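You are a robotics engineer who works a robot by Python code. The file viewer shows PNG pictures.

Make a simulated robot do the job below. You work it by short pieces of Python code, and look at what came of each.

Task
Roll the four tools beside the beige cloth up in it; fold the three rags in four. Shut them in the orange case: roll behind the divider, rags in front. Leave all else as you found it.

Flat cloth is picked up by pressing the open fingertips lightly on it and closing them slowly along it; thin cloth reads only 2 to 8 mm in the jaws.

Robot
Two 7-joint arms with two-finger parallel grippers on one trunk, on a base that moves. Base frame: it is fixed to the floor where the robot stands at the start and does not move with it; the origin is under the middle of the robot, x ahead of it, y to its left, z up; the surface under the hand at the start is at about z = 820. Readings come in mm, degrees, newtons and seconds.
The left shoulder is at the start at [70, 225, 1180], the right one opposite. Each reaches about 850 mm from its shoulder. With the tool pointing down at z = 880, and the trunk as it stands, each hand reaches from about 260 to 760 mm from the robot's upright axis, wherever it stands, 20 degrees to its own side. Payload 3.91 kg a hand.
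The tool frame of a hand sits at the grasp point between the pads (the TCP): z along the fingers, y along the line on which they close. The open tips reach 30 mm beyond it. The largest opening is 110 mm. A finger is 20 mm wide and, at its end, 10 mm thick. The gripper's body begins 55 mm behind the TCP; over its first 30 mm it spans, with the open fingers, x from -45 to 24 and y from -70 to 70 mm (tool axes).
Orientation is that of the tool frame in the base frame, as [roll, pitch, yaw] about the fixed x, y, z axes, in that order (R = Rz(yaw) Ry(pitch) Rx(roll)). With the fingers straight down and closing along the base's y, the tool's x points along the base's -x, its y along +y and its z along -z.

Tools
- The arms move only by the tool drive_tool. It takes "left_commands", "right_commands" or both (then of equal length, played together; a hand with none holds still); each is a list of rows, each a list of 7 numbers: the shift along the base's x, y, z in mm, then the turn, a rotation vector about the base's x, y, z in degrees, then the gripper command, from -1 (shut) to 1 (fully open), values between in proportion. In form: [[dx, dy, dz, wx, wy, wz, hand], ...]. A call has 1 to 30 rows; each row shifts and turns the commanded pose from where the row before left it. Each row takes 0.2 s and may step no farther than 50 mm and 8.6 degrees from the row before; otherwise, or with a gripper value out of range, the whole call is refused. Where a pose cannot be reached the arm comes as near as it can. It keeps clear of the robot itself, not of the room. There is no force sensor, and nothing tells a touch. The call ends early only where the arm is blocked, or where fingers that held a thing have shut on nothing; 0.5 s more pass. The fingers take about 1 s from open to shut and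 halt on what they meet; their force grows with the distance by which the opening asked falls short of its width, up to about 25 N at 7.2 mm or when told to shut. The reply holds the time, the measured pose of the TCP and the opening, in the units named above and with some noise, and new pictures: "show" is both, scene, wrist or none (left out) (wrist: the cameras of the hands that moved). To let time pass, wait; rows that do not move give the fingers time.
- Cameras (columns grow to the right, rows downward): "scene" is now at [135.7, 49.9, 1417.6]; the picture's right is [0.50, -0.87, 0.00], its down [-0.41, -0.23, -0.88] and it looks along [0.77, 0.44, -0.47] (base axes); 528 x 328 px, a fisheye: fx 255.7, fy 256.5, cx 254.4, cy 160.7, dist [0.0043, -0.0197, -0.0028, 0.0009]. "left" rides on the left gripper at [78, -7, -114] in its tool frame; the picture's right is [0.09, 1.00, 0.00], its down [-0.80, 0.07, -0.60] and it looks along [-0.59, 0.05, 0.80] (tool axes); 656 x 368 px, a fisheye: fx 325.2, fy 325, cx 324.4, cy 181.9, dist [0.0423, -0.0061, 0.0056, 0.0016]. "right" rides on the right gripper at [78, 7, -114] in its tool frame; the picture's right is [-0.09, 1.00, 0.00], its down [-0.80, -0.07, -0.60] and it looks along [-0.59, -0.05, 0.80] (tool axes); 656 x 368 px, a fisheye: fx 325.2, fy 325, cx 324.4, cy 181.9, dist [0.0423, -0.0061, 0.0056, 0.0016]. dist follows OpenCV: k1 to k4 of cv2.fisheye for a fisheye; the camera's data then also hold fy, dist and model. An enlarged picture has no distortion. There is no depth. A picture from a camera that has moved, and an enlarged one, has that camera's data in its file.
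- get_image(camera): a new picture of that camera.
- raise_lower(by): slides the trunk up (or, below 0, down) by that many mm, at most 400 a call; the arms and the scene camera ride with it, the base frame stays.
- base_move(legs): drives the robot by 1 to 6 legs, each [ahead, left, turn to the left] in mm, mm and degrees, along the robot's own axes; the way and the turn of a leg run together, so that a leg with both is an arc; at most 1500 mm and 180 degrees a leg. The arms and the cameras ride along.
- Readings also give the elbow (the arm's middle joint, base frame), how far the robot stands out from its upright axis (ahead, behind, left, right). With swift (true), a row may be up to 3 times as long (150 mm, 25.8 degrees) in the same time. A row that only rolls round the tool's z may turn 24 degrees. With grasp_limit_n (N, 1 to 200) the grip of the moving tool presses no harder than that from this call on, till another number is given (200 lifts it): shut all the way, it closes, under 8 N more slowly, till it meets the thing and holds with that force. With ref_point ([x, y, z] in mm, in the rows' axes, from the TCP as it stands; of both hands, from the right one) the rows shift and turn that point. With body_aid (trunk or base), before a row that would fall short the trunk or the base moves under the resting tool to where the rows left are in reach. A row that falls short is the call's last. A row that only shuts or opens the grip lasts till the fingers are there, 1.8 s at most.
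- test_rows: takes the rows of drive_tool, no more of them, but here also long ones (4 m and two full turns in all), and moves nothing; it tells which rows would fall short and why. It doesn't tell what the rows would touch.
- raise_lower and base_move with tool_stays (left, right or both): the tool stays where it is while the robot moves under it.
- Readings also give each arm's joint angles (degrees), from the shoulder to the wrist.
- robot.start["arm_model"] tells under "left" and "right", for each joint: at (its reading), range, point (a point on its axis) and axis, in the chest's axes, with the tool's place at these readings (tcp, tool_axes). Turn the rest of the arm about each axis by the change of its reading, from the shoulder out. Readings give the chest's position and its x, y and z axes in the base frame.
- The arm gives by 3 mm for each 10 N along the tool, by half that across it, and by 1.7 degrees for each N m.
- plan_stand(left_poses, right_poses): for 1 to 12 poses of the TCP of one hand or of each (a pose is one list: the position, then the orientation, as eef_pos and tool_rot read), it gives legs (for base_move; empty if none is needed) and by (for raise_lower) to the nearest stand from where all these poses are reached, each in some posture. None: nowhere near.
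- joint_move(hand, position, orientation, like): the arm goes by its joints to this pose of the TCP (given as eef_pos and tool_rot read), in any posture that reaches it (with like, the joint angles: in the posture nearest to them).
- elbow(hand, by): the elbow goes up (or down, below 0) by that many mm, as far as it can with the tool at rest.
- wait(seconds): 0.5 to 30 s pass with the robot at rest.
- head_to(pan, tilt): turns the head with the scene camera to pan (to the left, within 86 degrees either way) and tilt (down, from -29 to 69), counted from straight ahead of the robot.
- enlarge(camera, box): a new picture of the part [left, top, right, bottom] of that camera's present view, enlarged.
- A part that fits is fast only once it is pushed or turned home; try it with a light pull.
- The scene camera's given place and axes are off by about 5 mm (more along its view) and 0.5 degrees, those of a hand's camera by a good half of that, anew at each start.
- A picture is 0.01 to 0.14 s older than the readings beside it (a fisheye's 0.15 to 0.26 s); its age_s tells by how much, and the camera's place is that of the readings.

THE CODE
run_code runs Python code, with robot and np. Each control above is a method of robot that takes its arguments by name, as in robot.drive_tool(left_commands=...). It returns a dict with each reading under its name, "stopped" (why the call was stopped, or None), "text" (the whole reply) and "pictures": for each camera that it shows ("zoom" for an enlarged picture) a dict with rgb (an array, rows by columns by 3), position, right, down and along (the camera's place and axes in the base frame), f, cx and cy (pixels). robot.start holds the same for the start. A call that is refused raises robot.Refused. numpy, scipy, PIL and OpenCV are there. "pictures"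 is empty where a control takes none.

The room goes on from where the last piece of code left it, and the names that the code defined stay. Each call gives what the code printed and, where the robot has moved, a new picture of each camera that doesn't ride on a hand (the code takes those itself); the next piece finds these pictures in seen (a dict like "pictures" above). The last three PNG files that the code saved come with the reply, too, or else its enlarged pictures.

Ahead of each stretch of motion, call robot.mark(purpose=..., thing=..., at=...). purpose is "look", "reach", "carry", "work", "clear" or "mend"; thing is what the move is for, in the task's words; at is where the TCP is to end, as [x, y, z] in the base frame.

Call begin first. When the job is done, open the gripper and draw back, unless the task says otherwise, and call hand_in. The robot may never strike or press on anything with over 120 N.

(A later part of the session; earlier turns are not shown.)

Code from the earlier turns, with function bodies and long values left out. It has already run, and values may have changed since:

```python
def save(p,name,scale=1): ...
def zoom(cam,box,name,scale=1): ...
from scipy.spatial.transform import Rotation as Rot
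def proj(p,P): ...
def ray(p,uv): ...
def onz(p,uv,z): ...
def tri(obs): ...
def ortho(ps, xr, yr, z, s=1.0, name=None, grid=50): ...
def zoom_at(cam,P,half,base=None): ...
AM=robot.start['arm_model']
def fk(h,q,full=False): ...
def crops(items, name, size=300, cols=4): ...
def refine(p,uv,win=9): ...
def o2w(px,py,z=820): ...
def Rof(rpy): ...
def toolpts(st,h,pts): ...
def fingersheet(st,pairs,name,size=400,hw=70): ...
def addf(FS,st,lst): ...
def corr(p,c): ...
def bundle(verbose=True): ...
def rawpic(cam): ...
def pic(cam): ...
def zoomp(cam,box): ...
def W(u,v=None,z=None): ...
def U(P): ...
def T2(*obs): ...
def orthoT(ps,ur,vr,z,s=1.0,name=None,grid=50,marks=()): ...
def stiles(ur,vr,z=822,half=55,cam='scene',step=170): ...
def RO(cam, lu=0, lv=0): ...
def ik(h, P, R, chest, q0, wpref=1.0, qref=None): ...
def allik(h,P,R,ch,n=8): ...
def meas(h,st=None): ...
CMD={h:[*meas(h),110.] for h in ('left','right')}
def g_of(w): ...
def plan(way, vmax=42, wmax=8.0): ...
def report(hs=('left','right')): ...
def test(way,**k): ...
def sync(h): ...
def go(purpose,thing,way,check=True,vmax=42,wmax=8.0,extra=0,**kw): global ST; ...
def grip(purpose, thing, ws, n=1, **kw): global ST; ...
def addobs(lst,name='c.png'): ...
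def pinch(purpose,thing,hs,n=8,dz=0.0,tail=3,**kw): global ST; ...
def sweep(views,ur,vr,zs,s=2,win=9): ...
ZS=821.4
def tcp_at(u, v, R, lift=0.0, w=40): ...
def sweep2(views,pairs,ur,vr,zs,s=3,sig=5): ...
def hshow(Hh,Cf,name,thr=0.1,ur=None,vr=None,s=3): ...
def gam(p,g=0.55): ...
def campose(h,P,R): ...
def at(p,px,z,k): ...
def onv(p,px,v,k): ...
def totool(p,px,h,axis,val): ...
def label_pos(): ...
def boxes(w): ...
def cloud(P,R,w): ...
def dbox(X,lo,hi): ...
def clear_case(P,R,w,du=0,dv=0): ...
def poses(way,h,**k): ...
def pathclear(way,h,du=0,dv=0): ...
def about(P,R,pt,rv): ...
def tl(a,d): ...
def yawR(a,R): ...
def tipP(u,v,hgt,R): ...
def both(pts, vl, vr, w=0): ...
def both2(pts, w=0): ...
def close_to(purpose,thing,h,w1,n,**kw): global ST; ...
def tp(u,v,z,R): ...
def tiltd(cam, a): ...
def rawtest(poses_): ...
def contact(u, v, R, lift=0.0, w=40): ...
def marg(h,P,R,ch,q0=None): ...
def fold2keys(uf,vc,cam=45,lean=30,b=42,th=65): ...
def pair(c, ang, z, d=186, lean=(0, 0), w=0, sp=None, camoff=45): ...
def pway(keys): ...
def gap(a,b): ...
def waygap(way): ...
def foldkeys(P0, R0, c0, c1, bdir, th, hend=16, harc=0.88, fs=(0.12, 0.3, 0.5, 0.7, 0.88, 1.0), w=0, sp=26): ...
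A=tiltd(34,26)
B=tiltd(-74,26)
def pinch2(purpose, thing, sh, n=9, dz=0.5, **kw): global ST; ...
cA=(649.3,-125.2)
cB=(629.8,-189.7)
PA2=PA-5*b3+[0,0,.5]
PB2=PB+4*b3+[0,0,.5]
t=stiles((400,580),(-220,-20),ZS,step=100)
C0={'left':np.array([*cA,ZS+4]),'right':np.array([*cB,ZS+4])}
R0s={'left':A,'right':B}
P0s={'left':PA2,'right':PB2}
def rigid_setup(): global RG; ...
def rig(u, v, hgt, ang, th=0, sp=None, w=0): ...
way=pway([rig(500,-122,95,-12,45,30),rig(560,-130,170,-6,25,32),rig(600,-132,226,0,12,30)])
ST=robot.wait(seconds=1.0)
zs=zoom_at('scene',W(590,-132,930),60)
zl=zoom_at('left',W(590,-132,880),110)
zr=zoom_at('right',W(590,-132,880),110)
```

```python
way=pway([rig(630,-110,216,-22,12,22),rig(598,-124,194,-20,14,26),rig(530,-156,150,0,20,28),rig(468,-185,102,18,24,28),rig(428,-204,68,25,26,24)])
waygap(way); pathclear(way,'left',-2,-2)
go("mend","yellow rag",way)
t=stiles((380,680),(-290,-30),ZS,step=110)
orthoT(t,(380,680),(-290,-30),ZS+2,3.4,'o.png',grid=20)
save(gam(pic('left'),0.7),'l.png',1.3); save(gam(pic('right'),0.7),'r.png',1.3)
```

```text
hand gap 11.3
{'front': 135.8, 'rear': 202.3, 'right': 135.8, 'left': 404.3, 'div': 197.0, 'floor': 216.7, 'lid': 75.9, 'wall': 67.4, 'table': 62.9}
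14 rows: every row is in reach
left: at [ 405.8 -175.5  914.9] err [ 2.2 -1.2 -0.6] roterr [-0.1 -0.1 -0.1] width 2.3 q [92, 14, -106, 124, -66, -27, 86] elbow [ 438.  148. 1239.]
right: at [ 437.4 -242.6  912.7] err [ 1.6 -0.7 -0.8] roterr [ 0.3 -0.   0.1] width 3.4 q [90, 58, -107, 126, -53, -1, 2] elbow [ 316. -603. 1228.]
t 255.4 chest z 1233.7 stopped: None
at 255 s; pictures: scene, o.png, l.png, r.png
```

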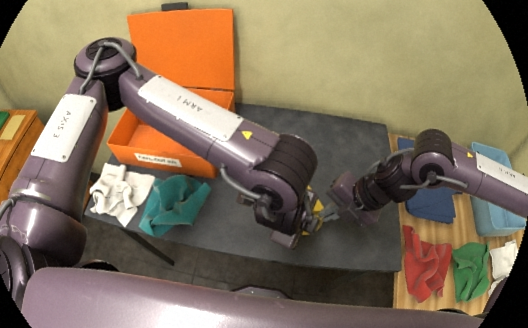

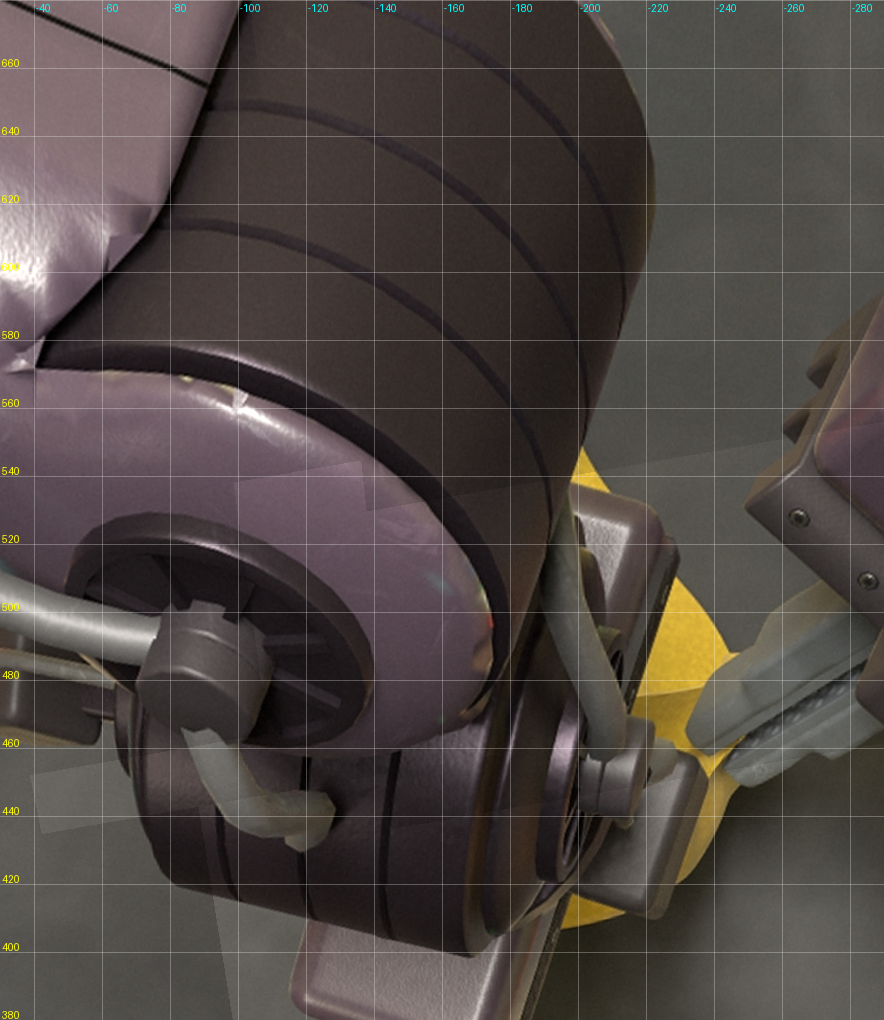

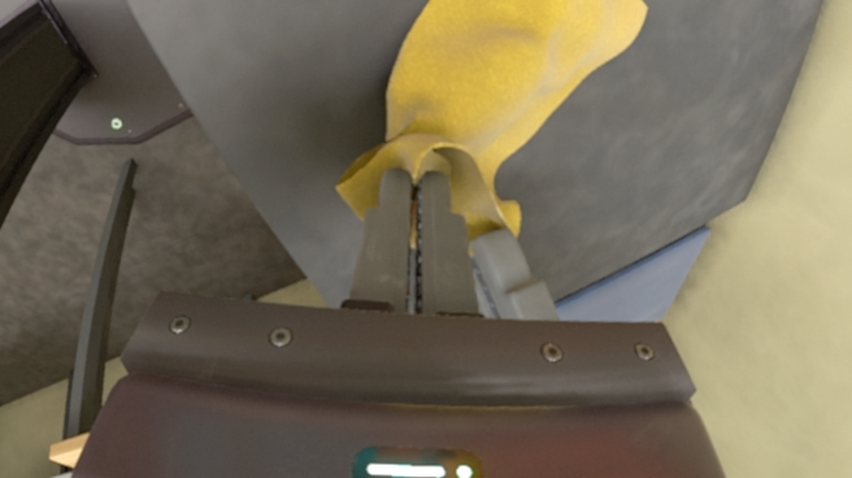

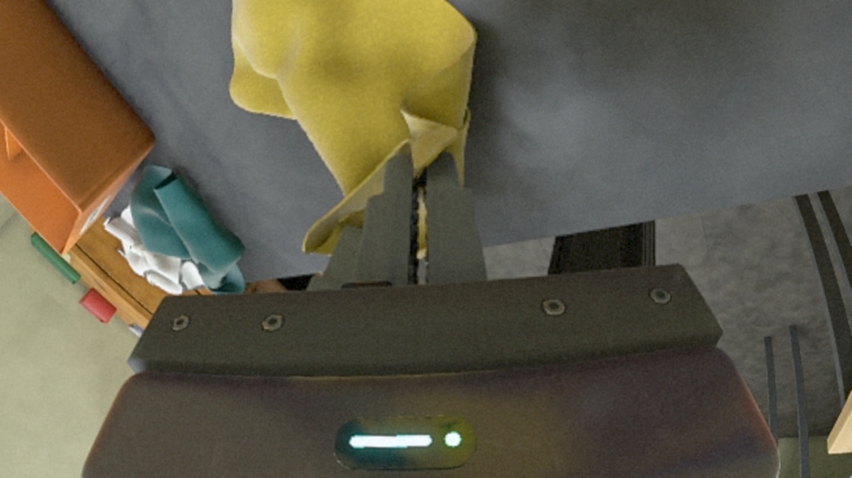

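```python
pl=pic('left'); pr=pic('right')
orthoT([pl],(380,680),(-290,-30),ZS+3,2.6,'a.png',grid=20)
orthoT([pr],(380,680),(-290,-30),ZS+3,2.6,'b.png',grid=20)
save(gam(zoomp('left',[230,0,560,200]),0.8),'c.png',1.4)
```

```text
at 255 s; pictures: a.png, b.png, c.png
```

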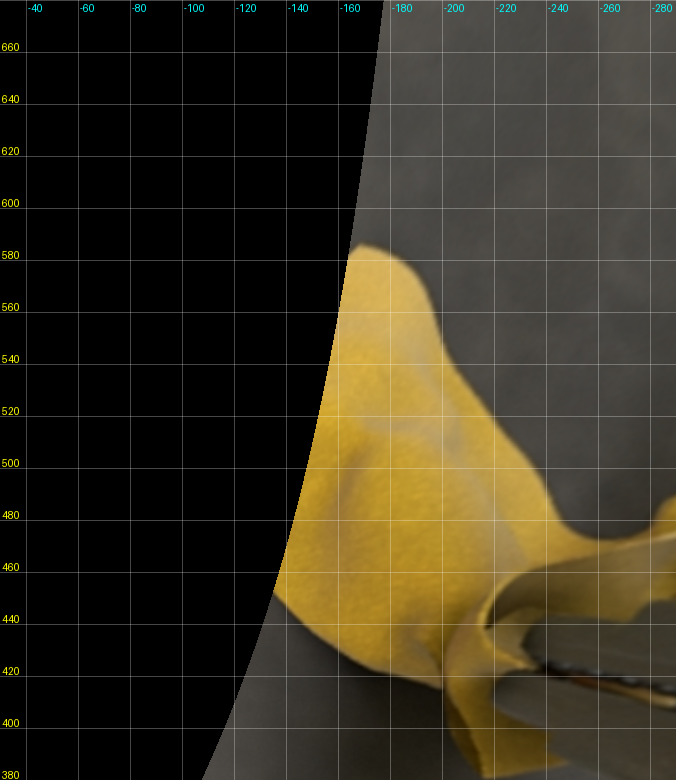

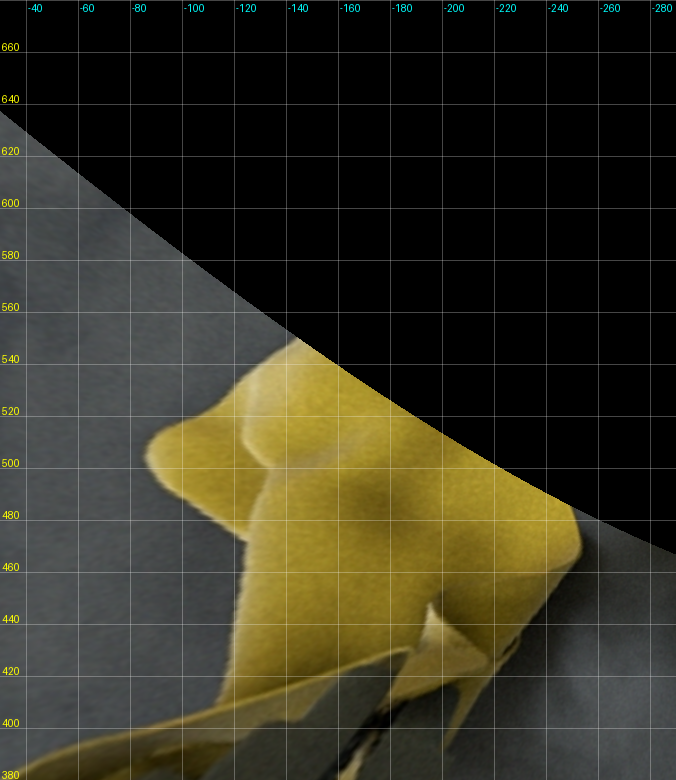

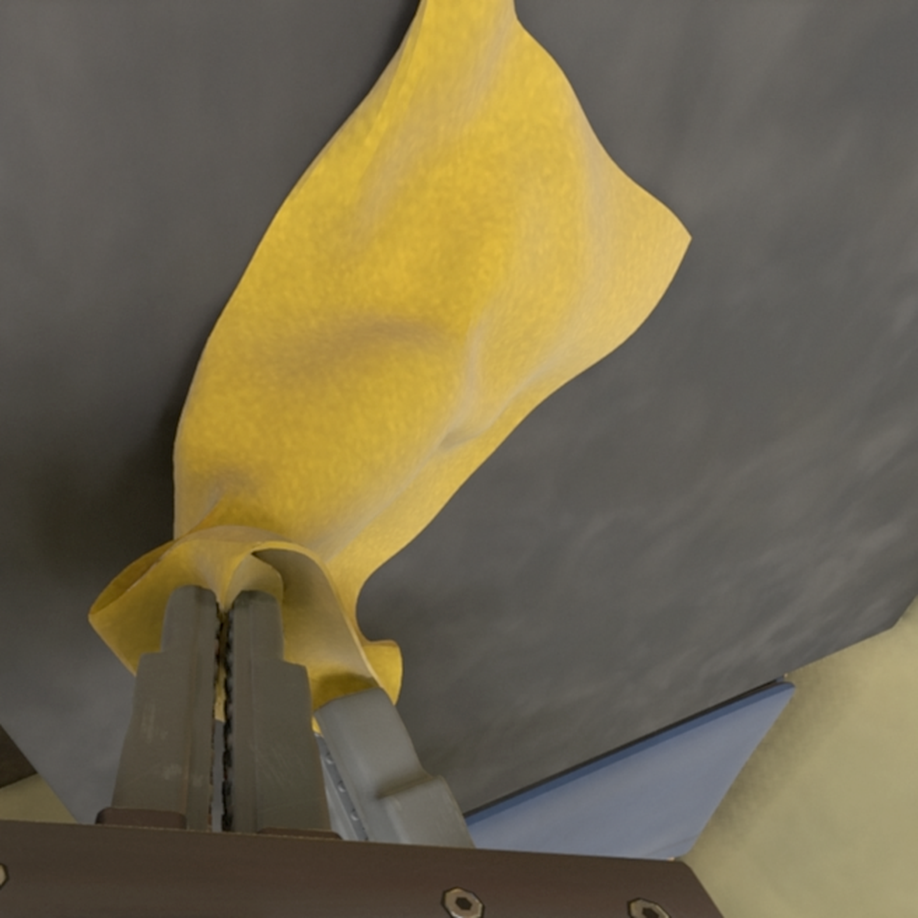

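```python
way=pway([rig(452,-198,84,32,20,20),rig(490,-177,68,40,11,22),rig(513,-157,36,44,4,18)])
waygap(way)
go("work","yellow rag",way)
t=stiles((400,640),(-280,-40),ZS,step=120)
orthoT(t,(400,640),(-280,-40),ZS+2,3.6,'o.png',grid=20)
save(gam(zoom_at('left',W(525,-140,835),120),0.8),'l.png',1.3); save(gam(zoom_at('right',W(525,-140,835),120),0.8),'r.png',1.3)
```

```text
hand gap 12.5
7 rows: every row is in reach
left: at [ 488.8 -129.6  884.6] err [ 1.  -0.1 -0.6] roterr [ 0.1 -0.3 -0.1] width 2.3 q [84, 34, -104, 111, -51, -10, 76] elbow [ 400.  244. 1202.]
right: at [ 541.4 -184.2  882.7] err [ 1.8 -0.7 -0.4] roterr [ 0.4  0.1 -0.2] width 3.4 q [92, 14, -115, 72, -71, 33, -19] elbow [ 438. -412. 1237.]
t 257.3 chest z 1234.2 stopped: None
at 257 s; pictures: scene, o.png, l.png, r.png
```

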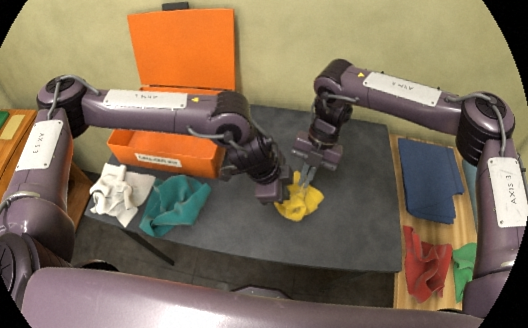

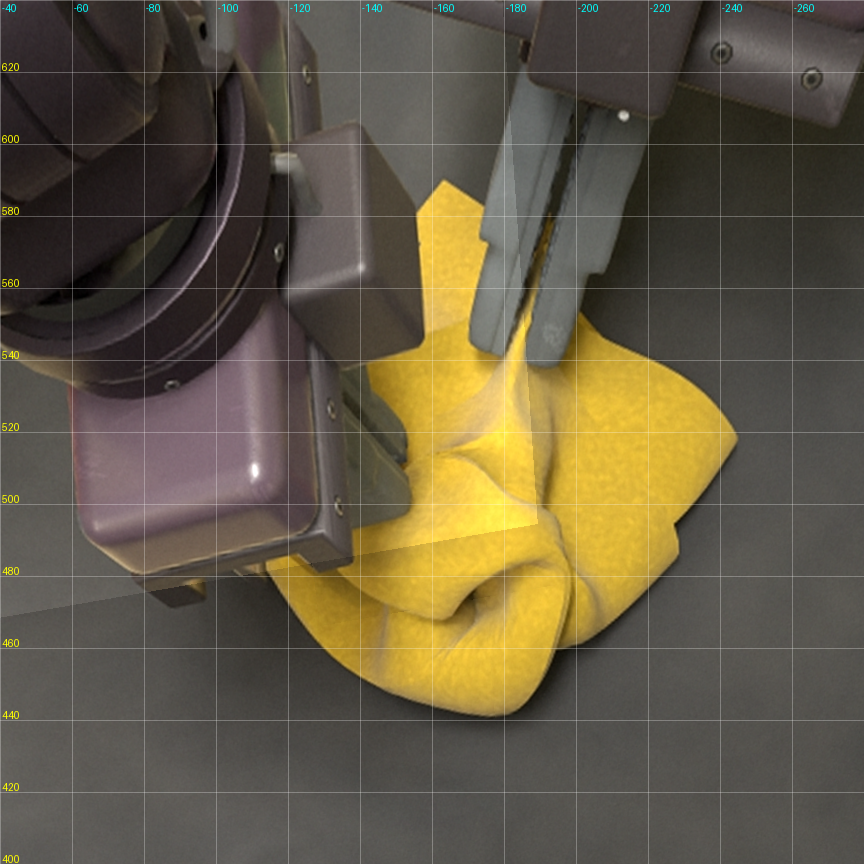

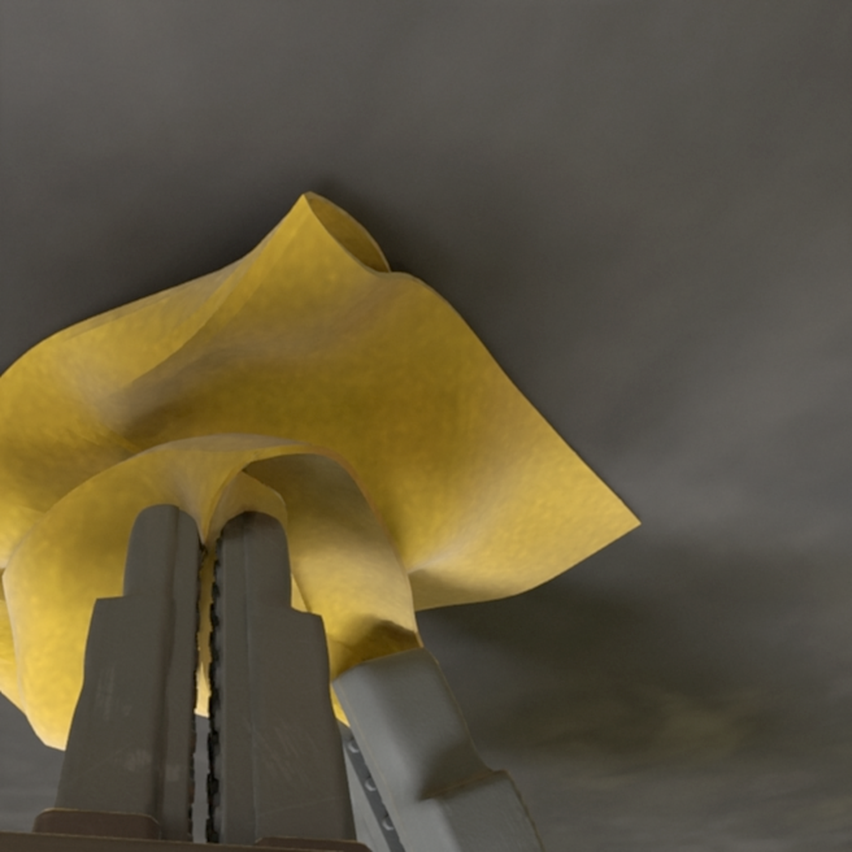

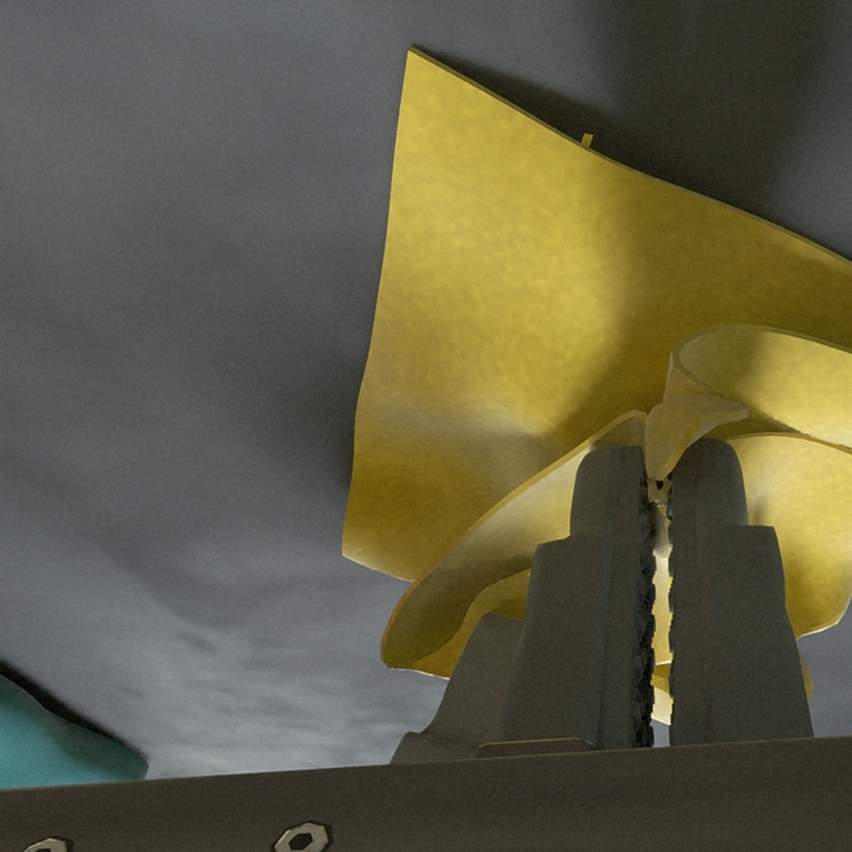

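```python
way=pway([rig(524,-148,26,45,2,14),rig(531,-142,15,45,0,12)])
go("work","yellow rag",way)
grip("clear","yellow rag",{'left':30,'right':30},n=3)
way={'left':[(CMD['left'][0]-A_*0 if False else CMD['left'][0]-CMD['left'][1][:,2]*40,None,36,25),((480,-20,930),RO(110),44)],'right':[(CMD['right'][0]-CMD['right'][1][:,2]*40,None,36,25),((580,-300,940),RO(-60),40)]}
waygap(way); pathclear(way,'left',-2,-2)
go("clear","yellow rag",way)
t=stiles((400,640),(-280,-40),ZS,step=120)
orthoT(t,(400,640),(-280,-40),ZS+4,4,'o.png',grid=20)
save(gam(pic('left'),0.7),'l.png',1.3); save(gam(pic('right'),0.7),'r.png',1.3)
```

```text
3 rows: every row is in reach
left: at [ 507.7 -112.5  863.8] err [ 1.   1.1 -0.2] roterr [-0.3 -0.3  0.2] width 2.3 q [81, 37, -104, 106, -47, -4, 70] elbow [ 390.  257. 1190.]
right: at [ 561.3 -165.7  861.3] err [ 1.9  1.1 -0.7] roterr [0.1 0.2 0.2] width 3.4 q [90, 1, -122, 54, -74, 42, -26] elbow [ 443. -344. 1222.]
t 258.5 chest z 1234.2 stopped: None
left: at [ 508.1 -114.2  863.6] err [ 1.4 -0.6 -0.4] roterr [ 0.1 -0.1  0.2] width 30.0 q [82, 36, -106, 105, -47, -4, 71] elbow [ 393.  254. 1194.]
right: at [ 560.8 -167.3  861.5] err [ 1.4 -0.5 -0.5] roterr [0.2 0.3 0.2] width 30.4 q [90, 1, -122, 54, -75, 42, -26] elbow [ 443. -345. 1222.]
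t 270.0 chest z 1234.6 stopped: None
hand gap 24.4
{'front': 25.3, 'rear': 232.9, 'right': 25.3, 'left': 315.2, 'div': 167.5, 'floor': 92.1, 'lid': 239.0, 'wall': 268.7, 'table': 35.4}
9 rows: every row is in reach
left: at [481.5 -21.2 929.5] err [ 1.5 -1.2 -0.5] roterr [ 0.1  0.  -0.3] width 42.2 q [101, 33, -110, 114, -74, 2, 99] elbow [ 400.  242. 1277.]
right: at [ 581.  -300.7  939. ] err [ 1.  -0.7 -1. ] roterr [-0.1  0.  -0.1] width 39.5 q [103, 34, -114, 94, -72, 10, 29] elbow [ 397. -510. 1286.]
t 273.1 chest z 1234.8 stopped: None
at 273 s; pictures: scene, o.png, l.png, r.png
```

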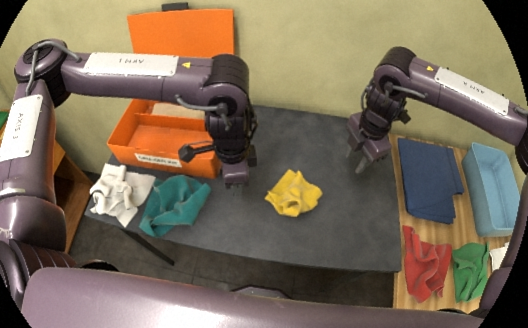

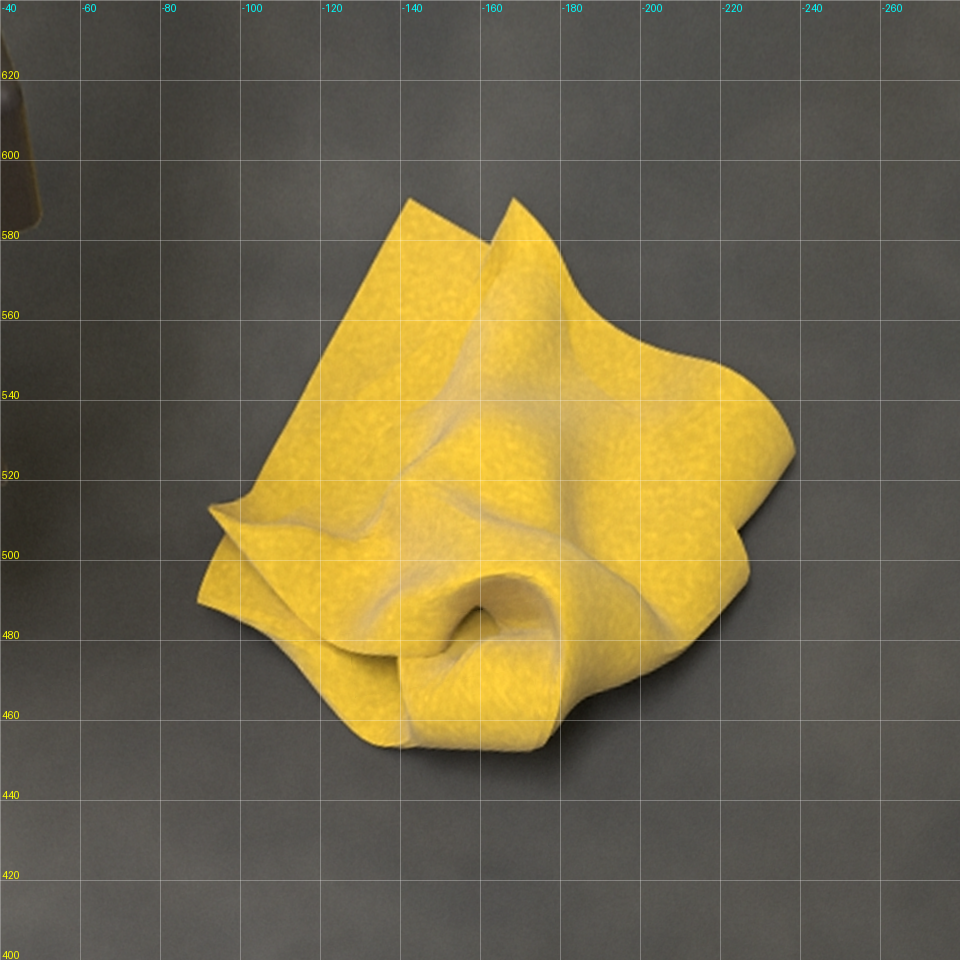

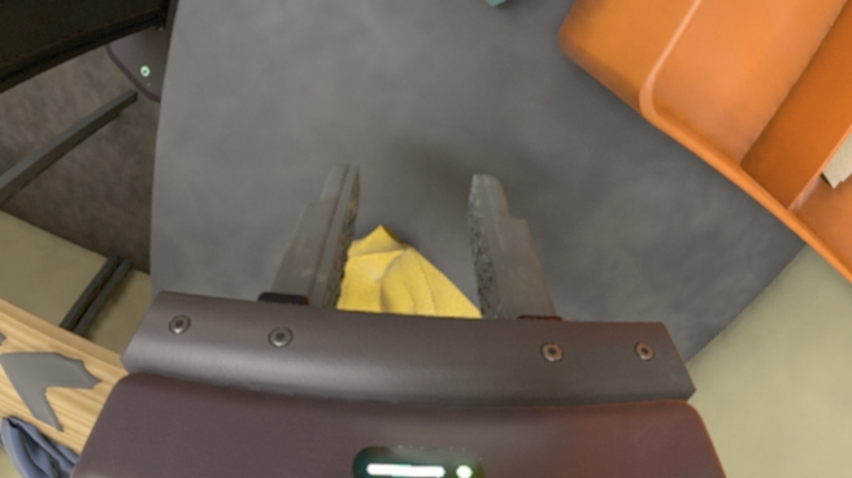

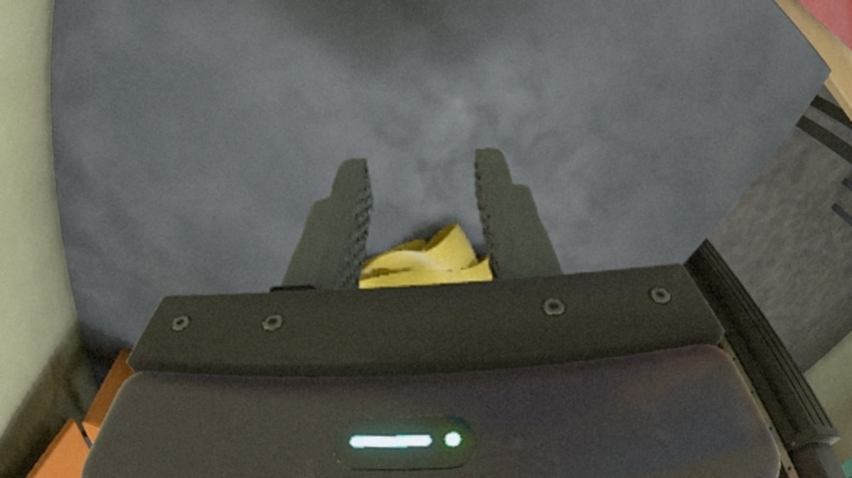

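```python
def RC(h,th,psi=30,ang=0):
    s=1 if h=='left' else -1
    return yawR(ang,Rot.from_rotvec(np.radians([0,th-90,0])).as_matrix()@tiltd(90*s,psi))
def chain(h,keys,ch,q0=None):
    rg=np.array(AM[h]['range']); q=np.array(ST[h+'_joint angles']) if q0 is None else q0; out=[]
    for P,R in keys:
        q,e,el=ik(h,P,R,np.array(ch,float),q); m=np.minimum(q-rg[:,0],rg[:,1]-q)
        out.append(f"{'' if e<1 else 'NO%.0f'%e}{m.min():.0f}@{m.argmin()+1}")
    return ' '.join(out)
for bu in (-120,-70,-20):
  for z in (1080,1160,1234):
    for psi in (30,45):
        ks=[(tipP(u,-132+40,hh,RC('left',th,psi)),RC('left',th,psi)) for u,hh,th in ((330,60,60),(330,0,30),(330,0,15),(300,120,80),(360,100,110),(420,30,130),(530,30,130))]
        print(bu,z,psi,chain('left',ks,(bu,-132,z,0)))
robot.mark(purpose="look",thing="yellow rag",at=[round(float(x),1) for x in W(CMD['left'][0])])
save(gam(zoom_at('scene',W(334,-100,810),70),0.6),'z.png',1.5)
```

```text
-120 1080 30 12@4 7@4 10@4 19@4 25@5 6@3 NO464@3
-120 1080 45 14@4 12@4 14@4 18@4 30@5 24@3 NO275@4
-120 1160 30 16@4 17@4 23@4 19@4 26@5 5@3 NO572@3
-120 1160 45 19@4 23@4 27@4 19@4 31@5 22@3 NO415@4
-120 1234 30 22@4 30@4 37@4 22@4 27@5 1@3 NO741@3
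-120 1234 45 27@4 35@4 40@4 23@4 32@5 18@3 NO615@4
-70 1080 30 2@4 0@4 5@4 NO820@2 NO1700@2 NO940@4 NO40@6
-70 1080 45 4@4 4@4 8@4 7@4 30@5 31@5 16@3
-70 1160 30 6@4 12@4 18@4 NO350@6 NO1260@2 NO580@4 NO164@6
-70 1160 45 10@4 16@4 21@4 9@4 31@5 31@5 7@4
-70 1234 30 14@4 25@4 32@4 12@4 27@5 14@3 NO340@3
-70 1234 45 18@4 29@4 35@4 14@4 32@5 31@3 NO225@4
-20 1080 30 NO270@4 NO180@5 1@4 0@4 25@5 26@3 5@3
-20 1080 45 NO150@5 0@4 2@4 NO50@5 27@4 30@5 22@3
-20 1160 30 NO20@5 7@4 15@4 NO360@6 NO1260@2 NO970@6 NO80@6
-20 1160 45 1@4 11@4 16@4 0@4 29@4 31@5 20@3
-20 1234 30 6@4 21@4 29@4 3@4 27@5 26@3 0@3
-20 1234 45 11@4 24@4 31@4 5@4 32@5 31@5 15@3
at 273 s; pictures: z.png
```

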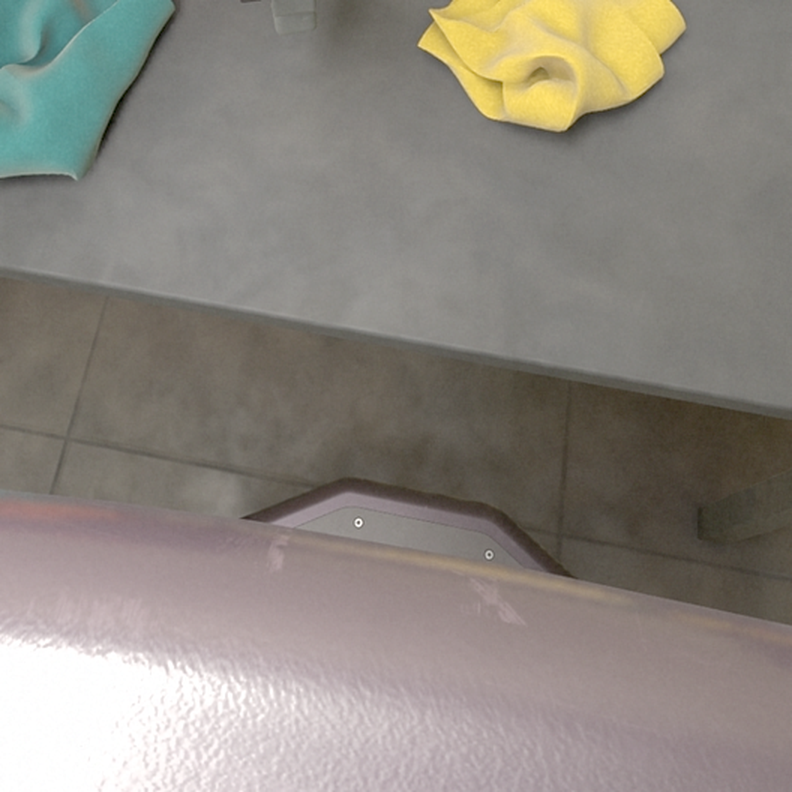

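```python
R=RO(62)
go("mend","yellow rag",{'left':[((548,-122,892),R,40),((558,-138.6,866),R,40,20),((558,-138.6,850.6),R,40,9)]},extra=1)
save(gam(zoom_at('left',W(558,-138,822),80),0.8),'l.png',1.2)
save(zoom_at('scene',W(550,-150,830),30),'z.png',1.4)
```

```text
10 rows: every row is in reach
left: at [ 560.2 -140.9  853.5] err [ 2.2 -2.3  2.9] roterr [0.2 0.1 0. ] width 39.5 q [96, 2, -122, 79, -60, 12, 50] elbow [ 442.   88. 1255.]
t 275.7 chest z 1234.7 stopped: None
at 276 s; pictures: scene, l.png, z.png
```

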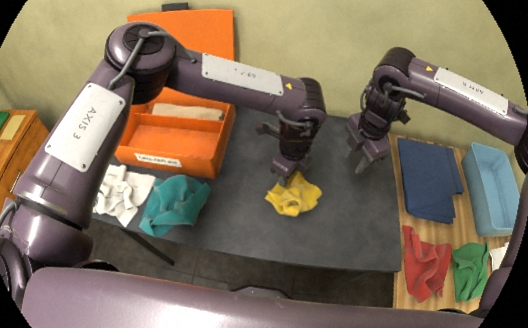

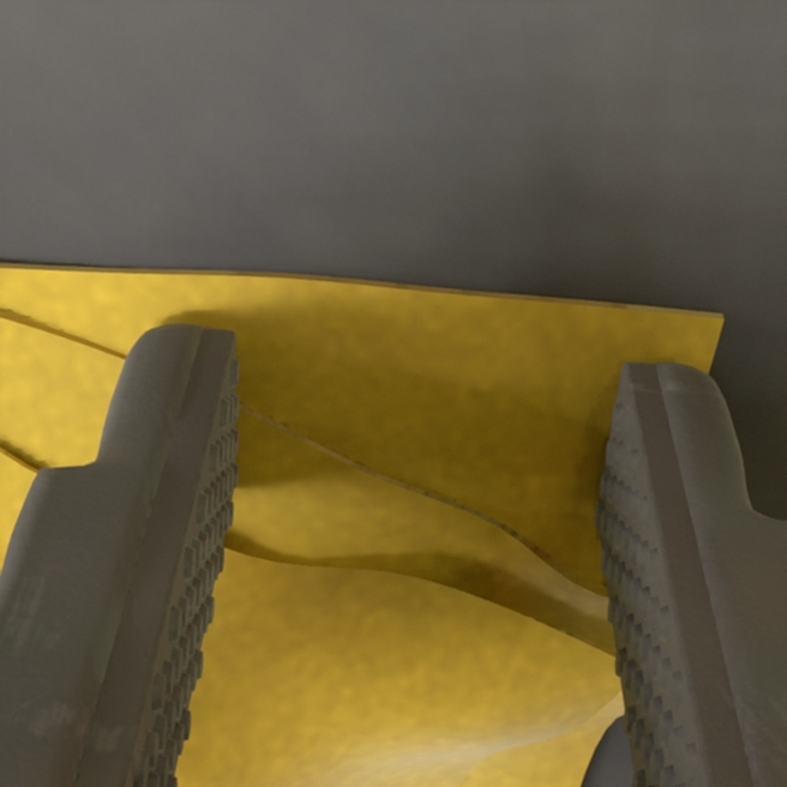

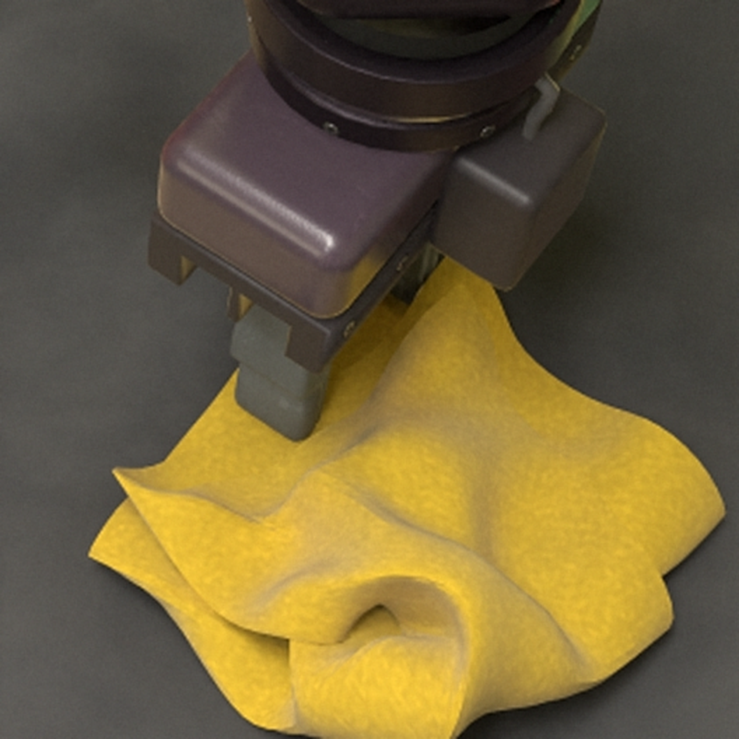

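```python
zl=zoom_at('left',W(558,-138,822),95)
orthoT([gam(zl,0.8)],(515,605),(-185,-95),ZS+2,10,'o.png',grid=10)
```

```text
at 276 s; pictures: o.png
```

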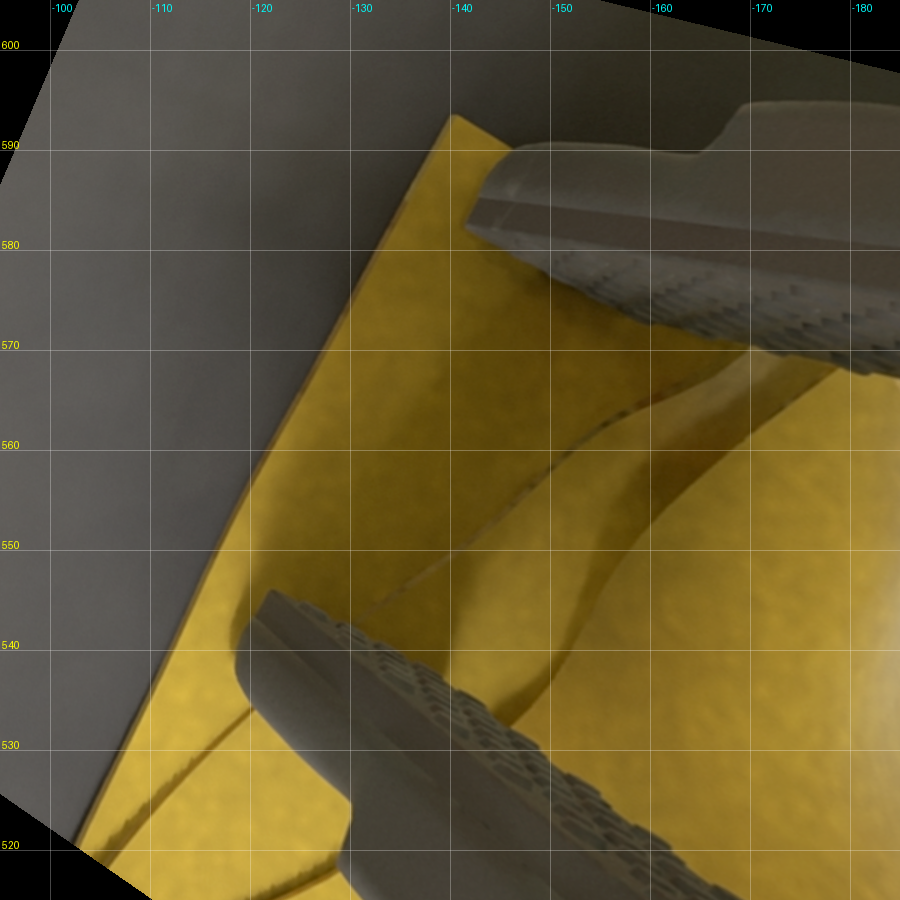

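```python
P=CMD['left'][0].copy(); d=np.array([9.2,11,0])
go("mend","yellow rag",{'left':[(P+[1.5,2,9],None,38,8),(P+d*0.9+[0,0,8],None,38,10),(P+d+[0,0,-0.6],None,38,7)]},extra=1)
pinch("mend","yellow rag",['left'],n=9,dz=0.5)
save(gam(zoom_at('left',W(567,-128,822),80),0.8),'l.png',1.2)
save(zoom_at('scene',W(550,-150,830),30),'z.png',1.4)
```

```text
4 rows: every row is in reach
left: at [ 569.2 -130.5  852.7] err [ 2.  -2.9  2.7] roterr [ 0.3  0.1 -0.1] width 37.2 q [96, 3, -122, 78, -60, 12, 48] elbow [ 442.   92. 1254.]
t 276.9 chest z 1234.8 stopped: None
left: at [ 569.5 -130.4  852.8] err [ 2.3 -2.8  2.3] roterr [ 0.2  0.2 -0.1] width 2.3 q [96, 3, -122, 78, -60, 12, 48] elbow [ 442.   93. 1254.]
t 281.3 chest z 1234.6 stopped: None
at 281 s; pictures: scene, l.png, z.png
```

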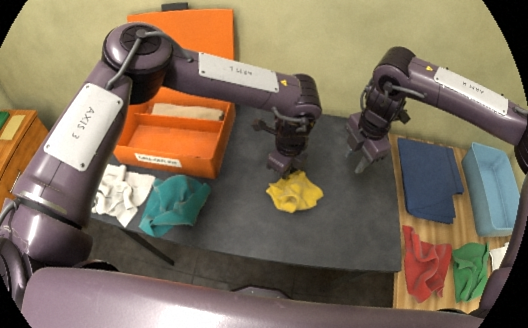

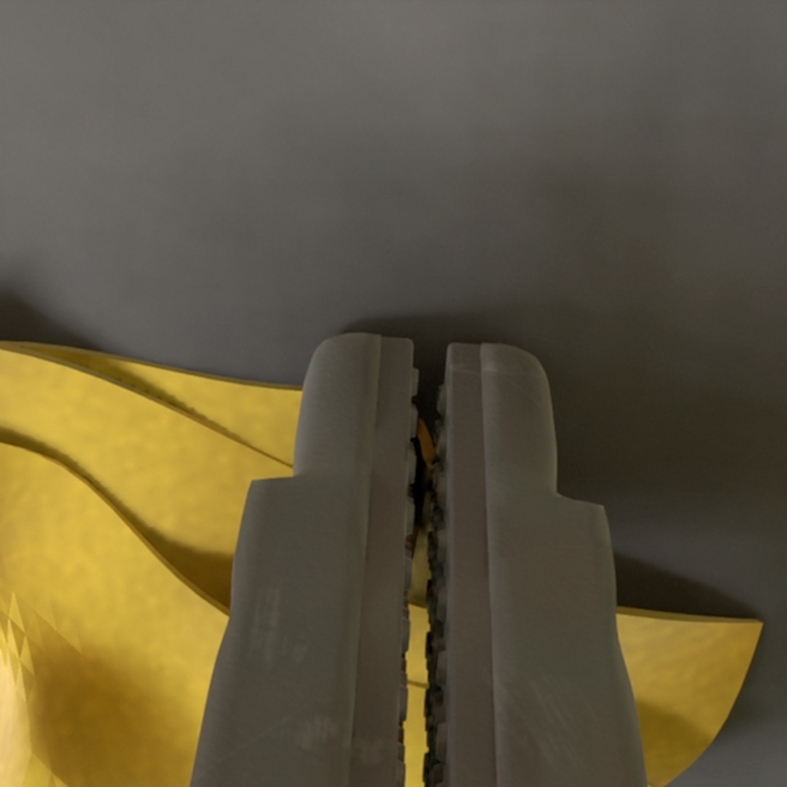

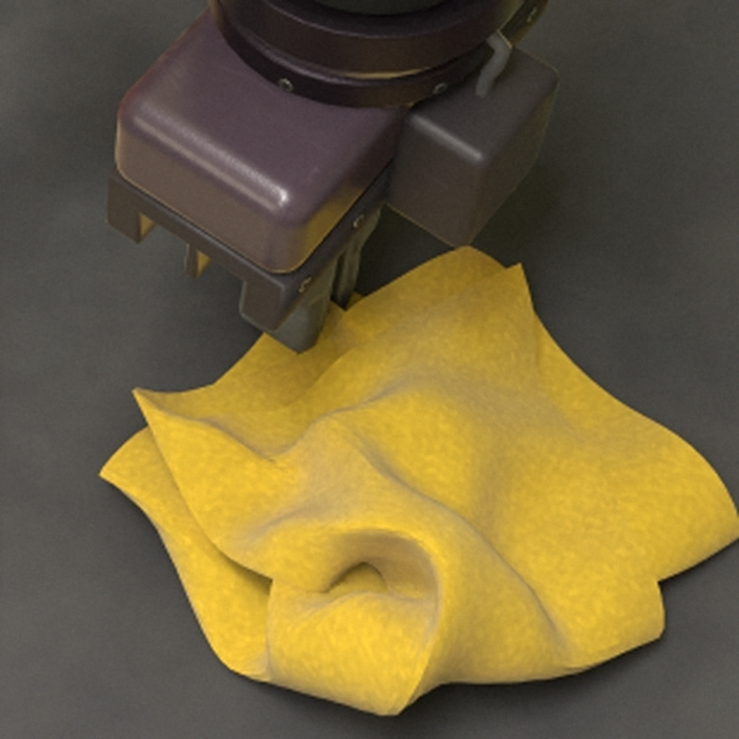

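```python
way={'left':[((566,-126,900),None,0,22),((545,-110,1030),RO(70,0,-8),0,34),((535,-100,1160),RO(75,0,-20),0,34)],'right':[((570,-305,942),RO(-62),42),((540,-320,950),RO(-75,0,20),50),((510,-330,960),RO(-90,0,40),60)]}
go("mend","yellow rag",way)
ST=robot.wait(seconds=1.0)
save(zoom_at('scene',W(535,-100,980),85),'z.png',1.7)
save(gam(pic('left'),0.7),'l.png',1.3); save(gam(pic('right'),0.7),'r.png',1.3)
```

```text
10 rows: every row is in reach
left: at [ 536.6 -100.7 1159.7] err [ 1.6 -0.7 -0.3] roterr [0.1 0.1 0.2] width 2.3 q [124, 32, -101, 102, -70, 36, 64] elbow [ 364.  234. 1381.]
right: at [ 512.  -329.7  959.5] err [ 2.   0.3 -0.5] roterr [ 0.3 -0.2 -0.1] width 60.4 q [94, 72, -108, 111, -50, 27, 44] elbow [ 255. -637. 1238.]
t 284.8 chest z 1235.0 stopped: None
at 287 s; pictures: scene, z.png, l.png, r.png
```

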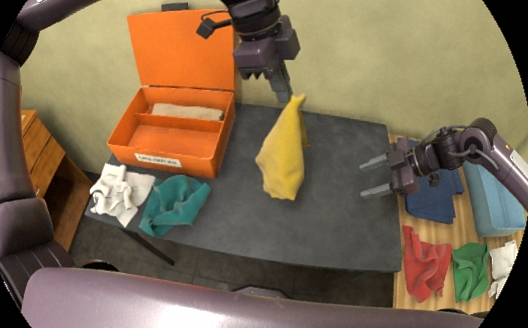

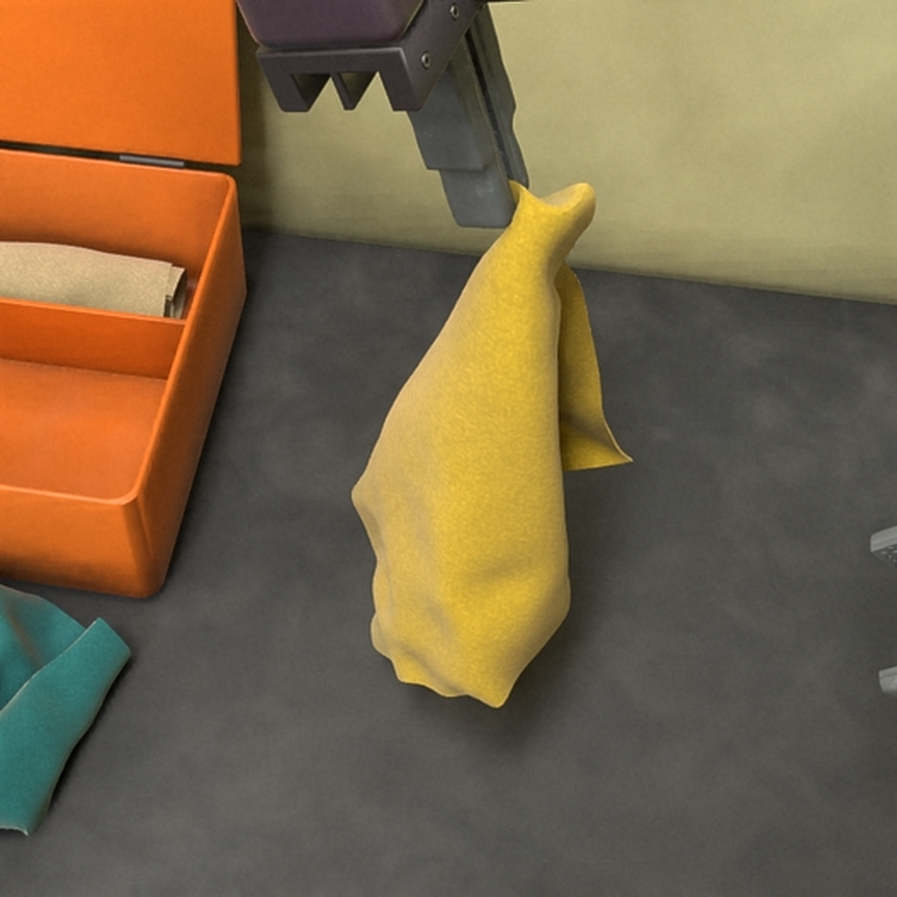

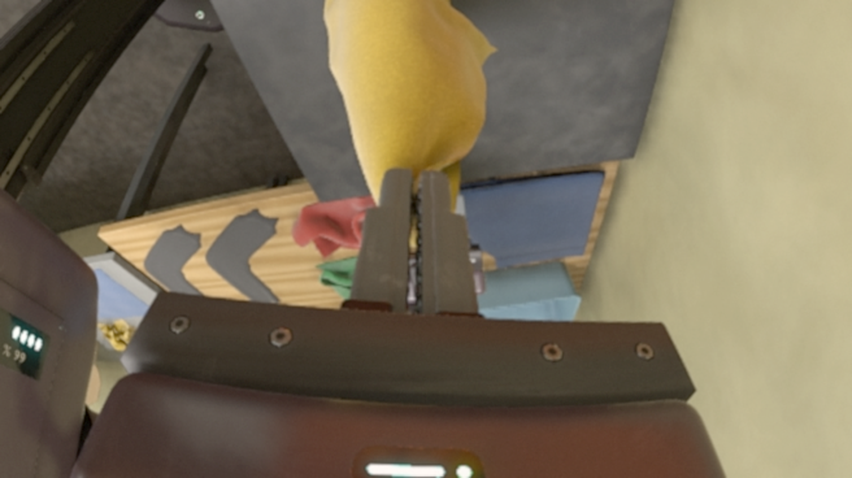

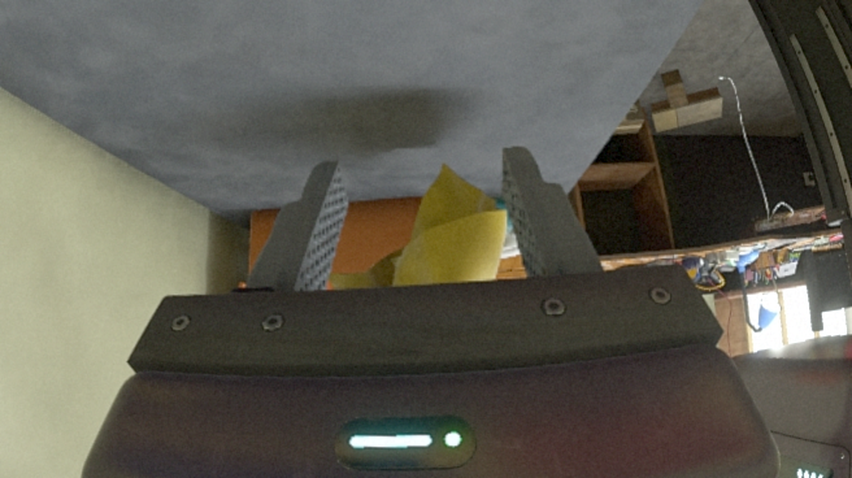

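```python
zs=zoom_at('scene',W(535,-100,980),75); save(zs,'z.png',1.7)
zl=zoomp('left',[200,0,440,190]); save(gam(zl,0.8),'l.png',1.3)
zr=zoomp('right',[210,90,430,240]); save(gam(zr,0.6),'r.png',1.3)
print(zs['rgb'].shape,zl['rgb'].shape,zr['rgb'].shape)
```

```text
(528, 528, 3) (656, 656, 3) (656, 656, 3)
at 291 s; pictures: z.png, l.png, r.png
```

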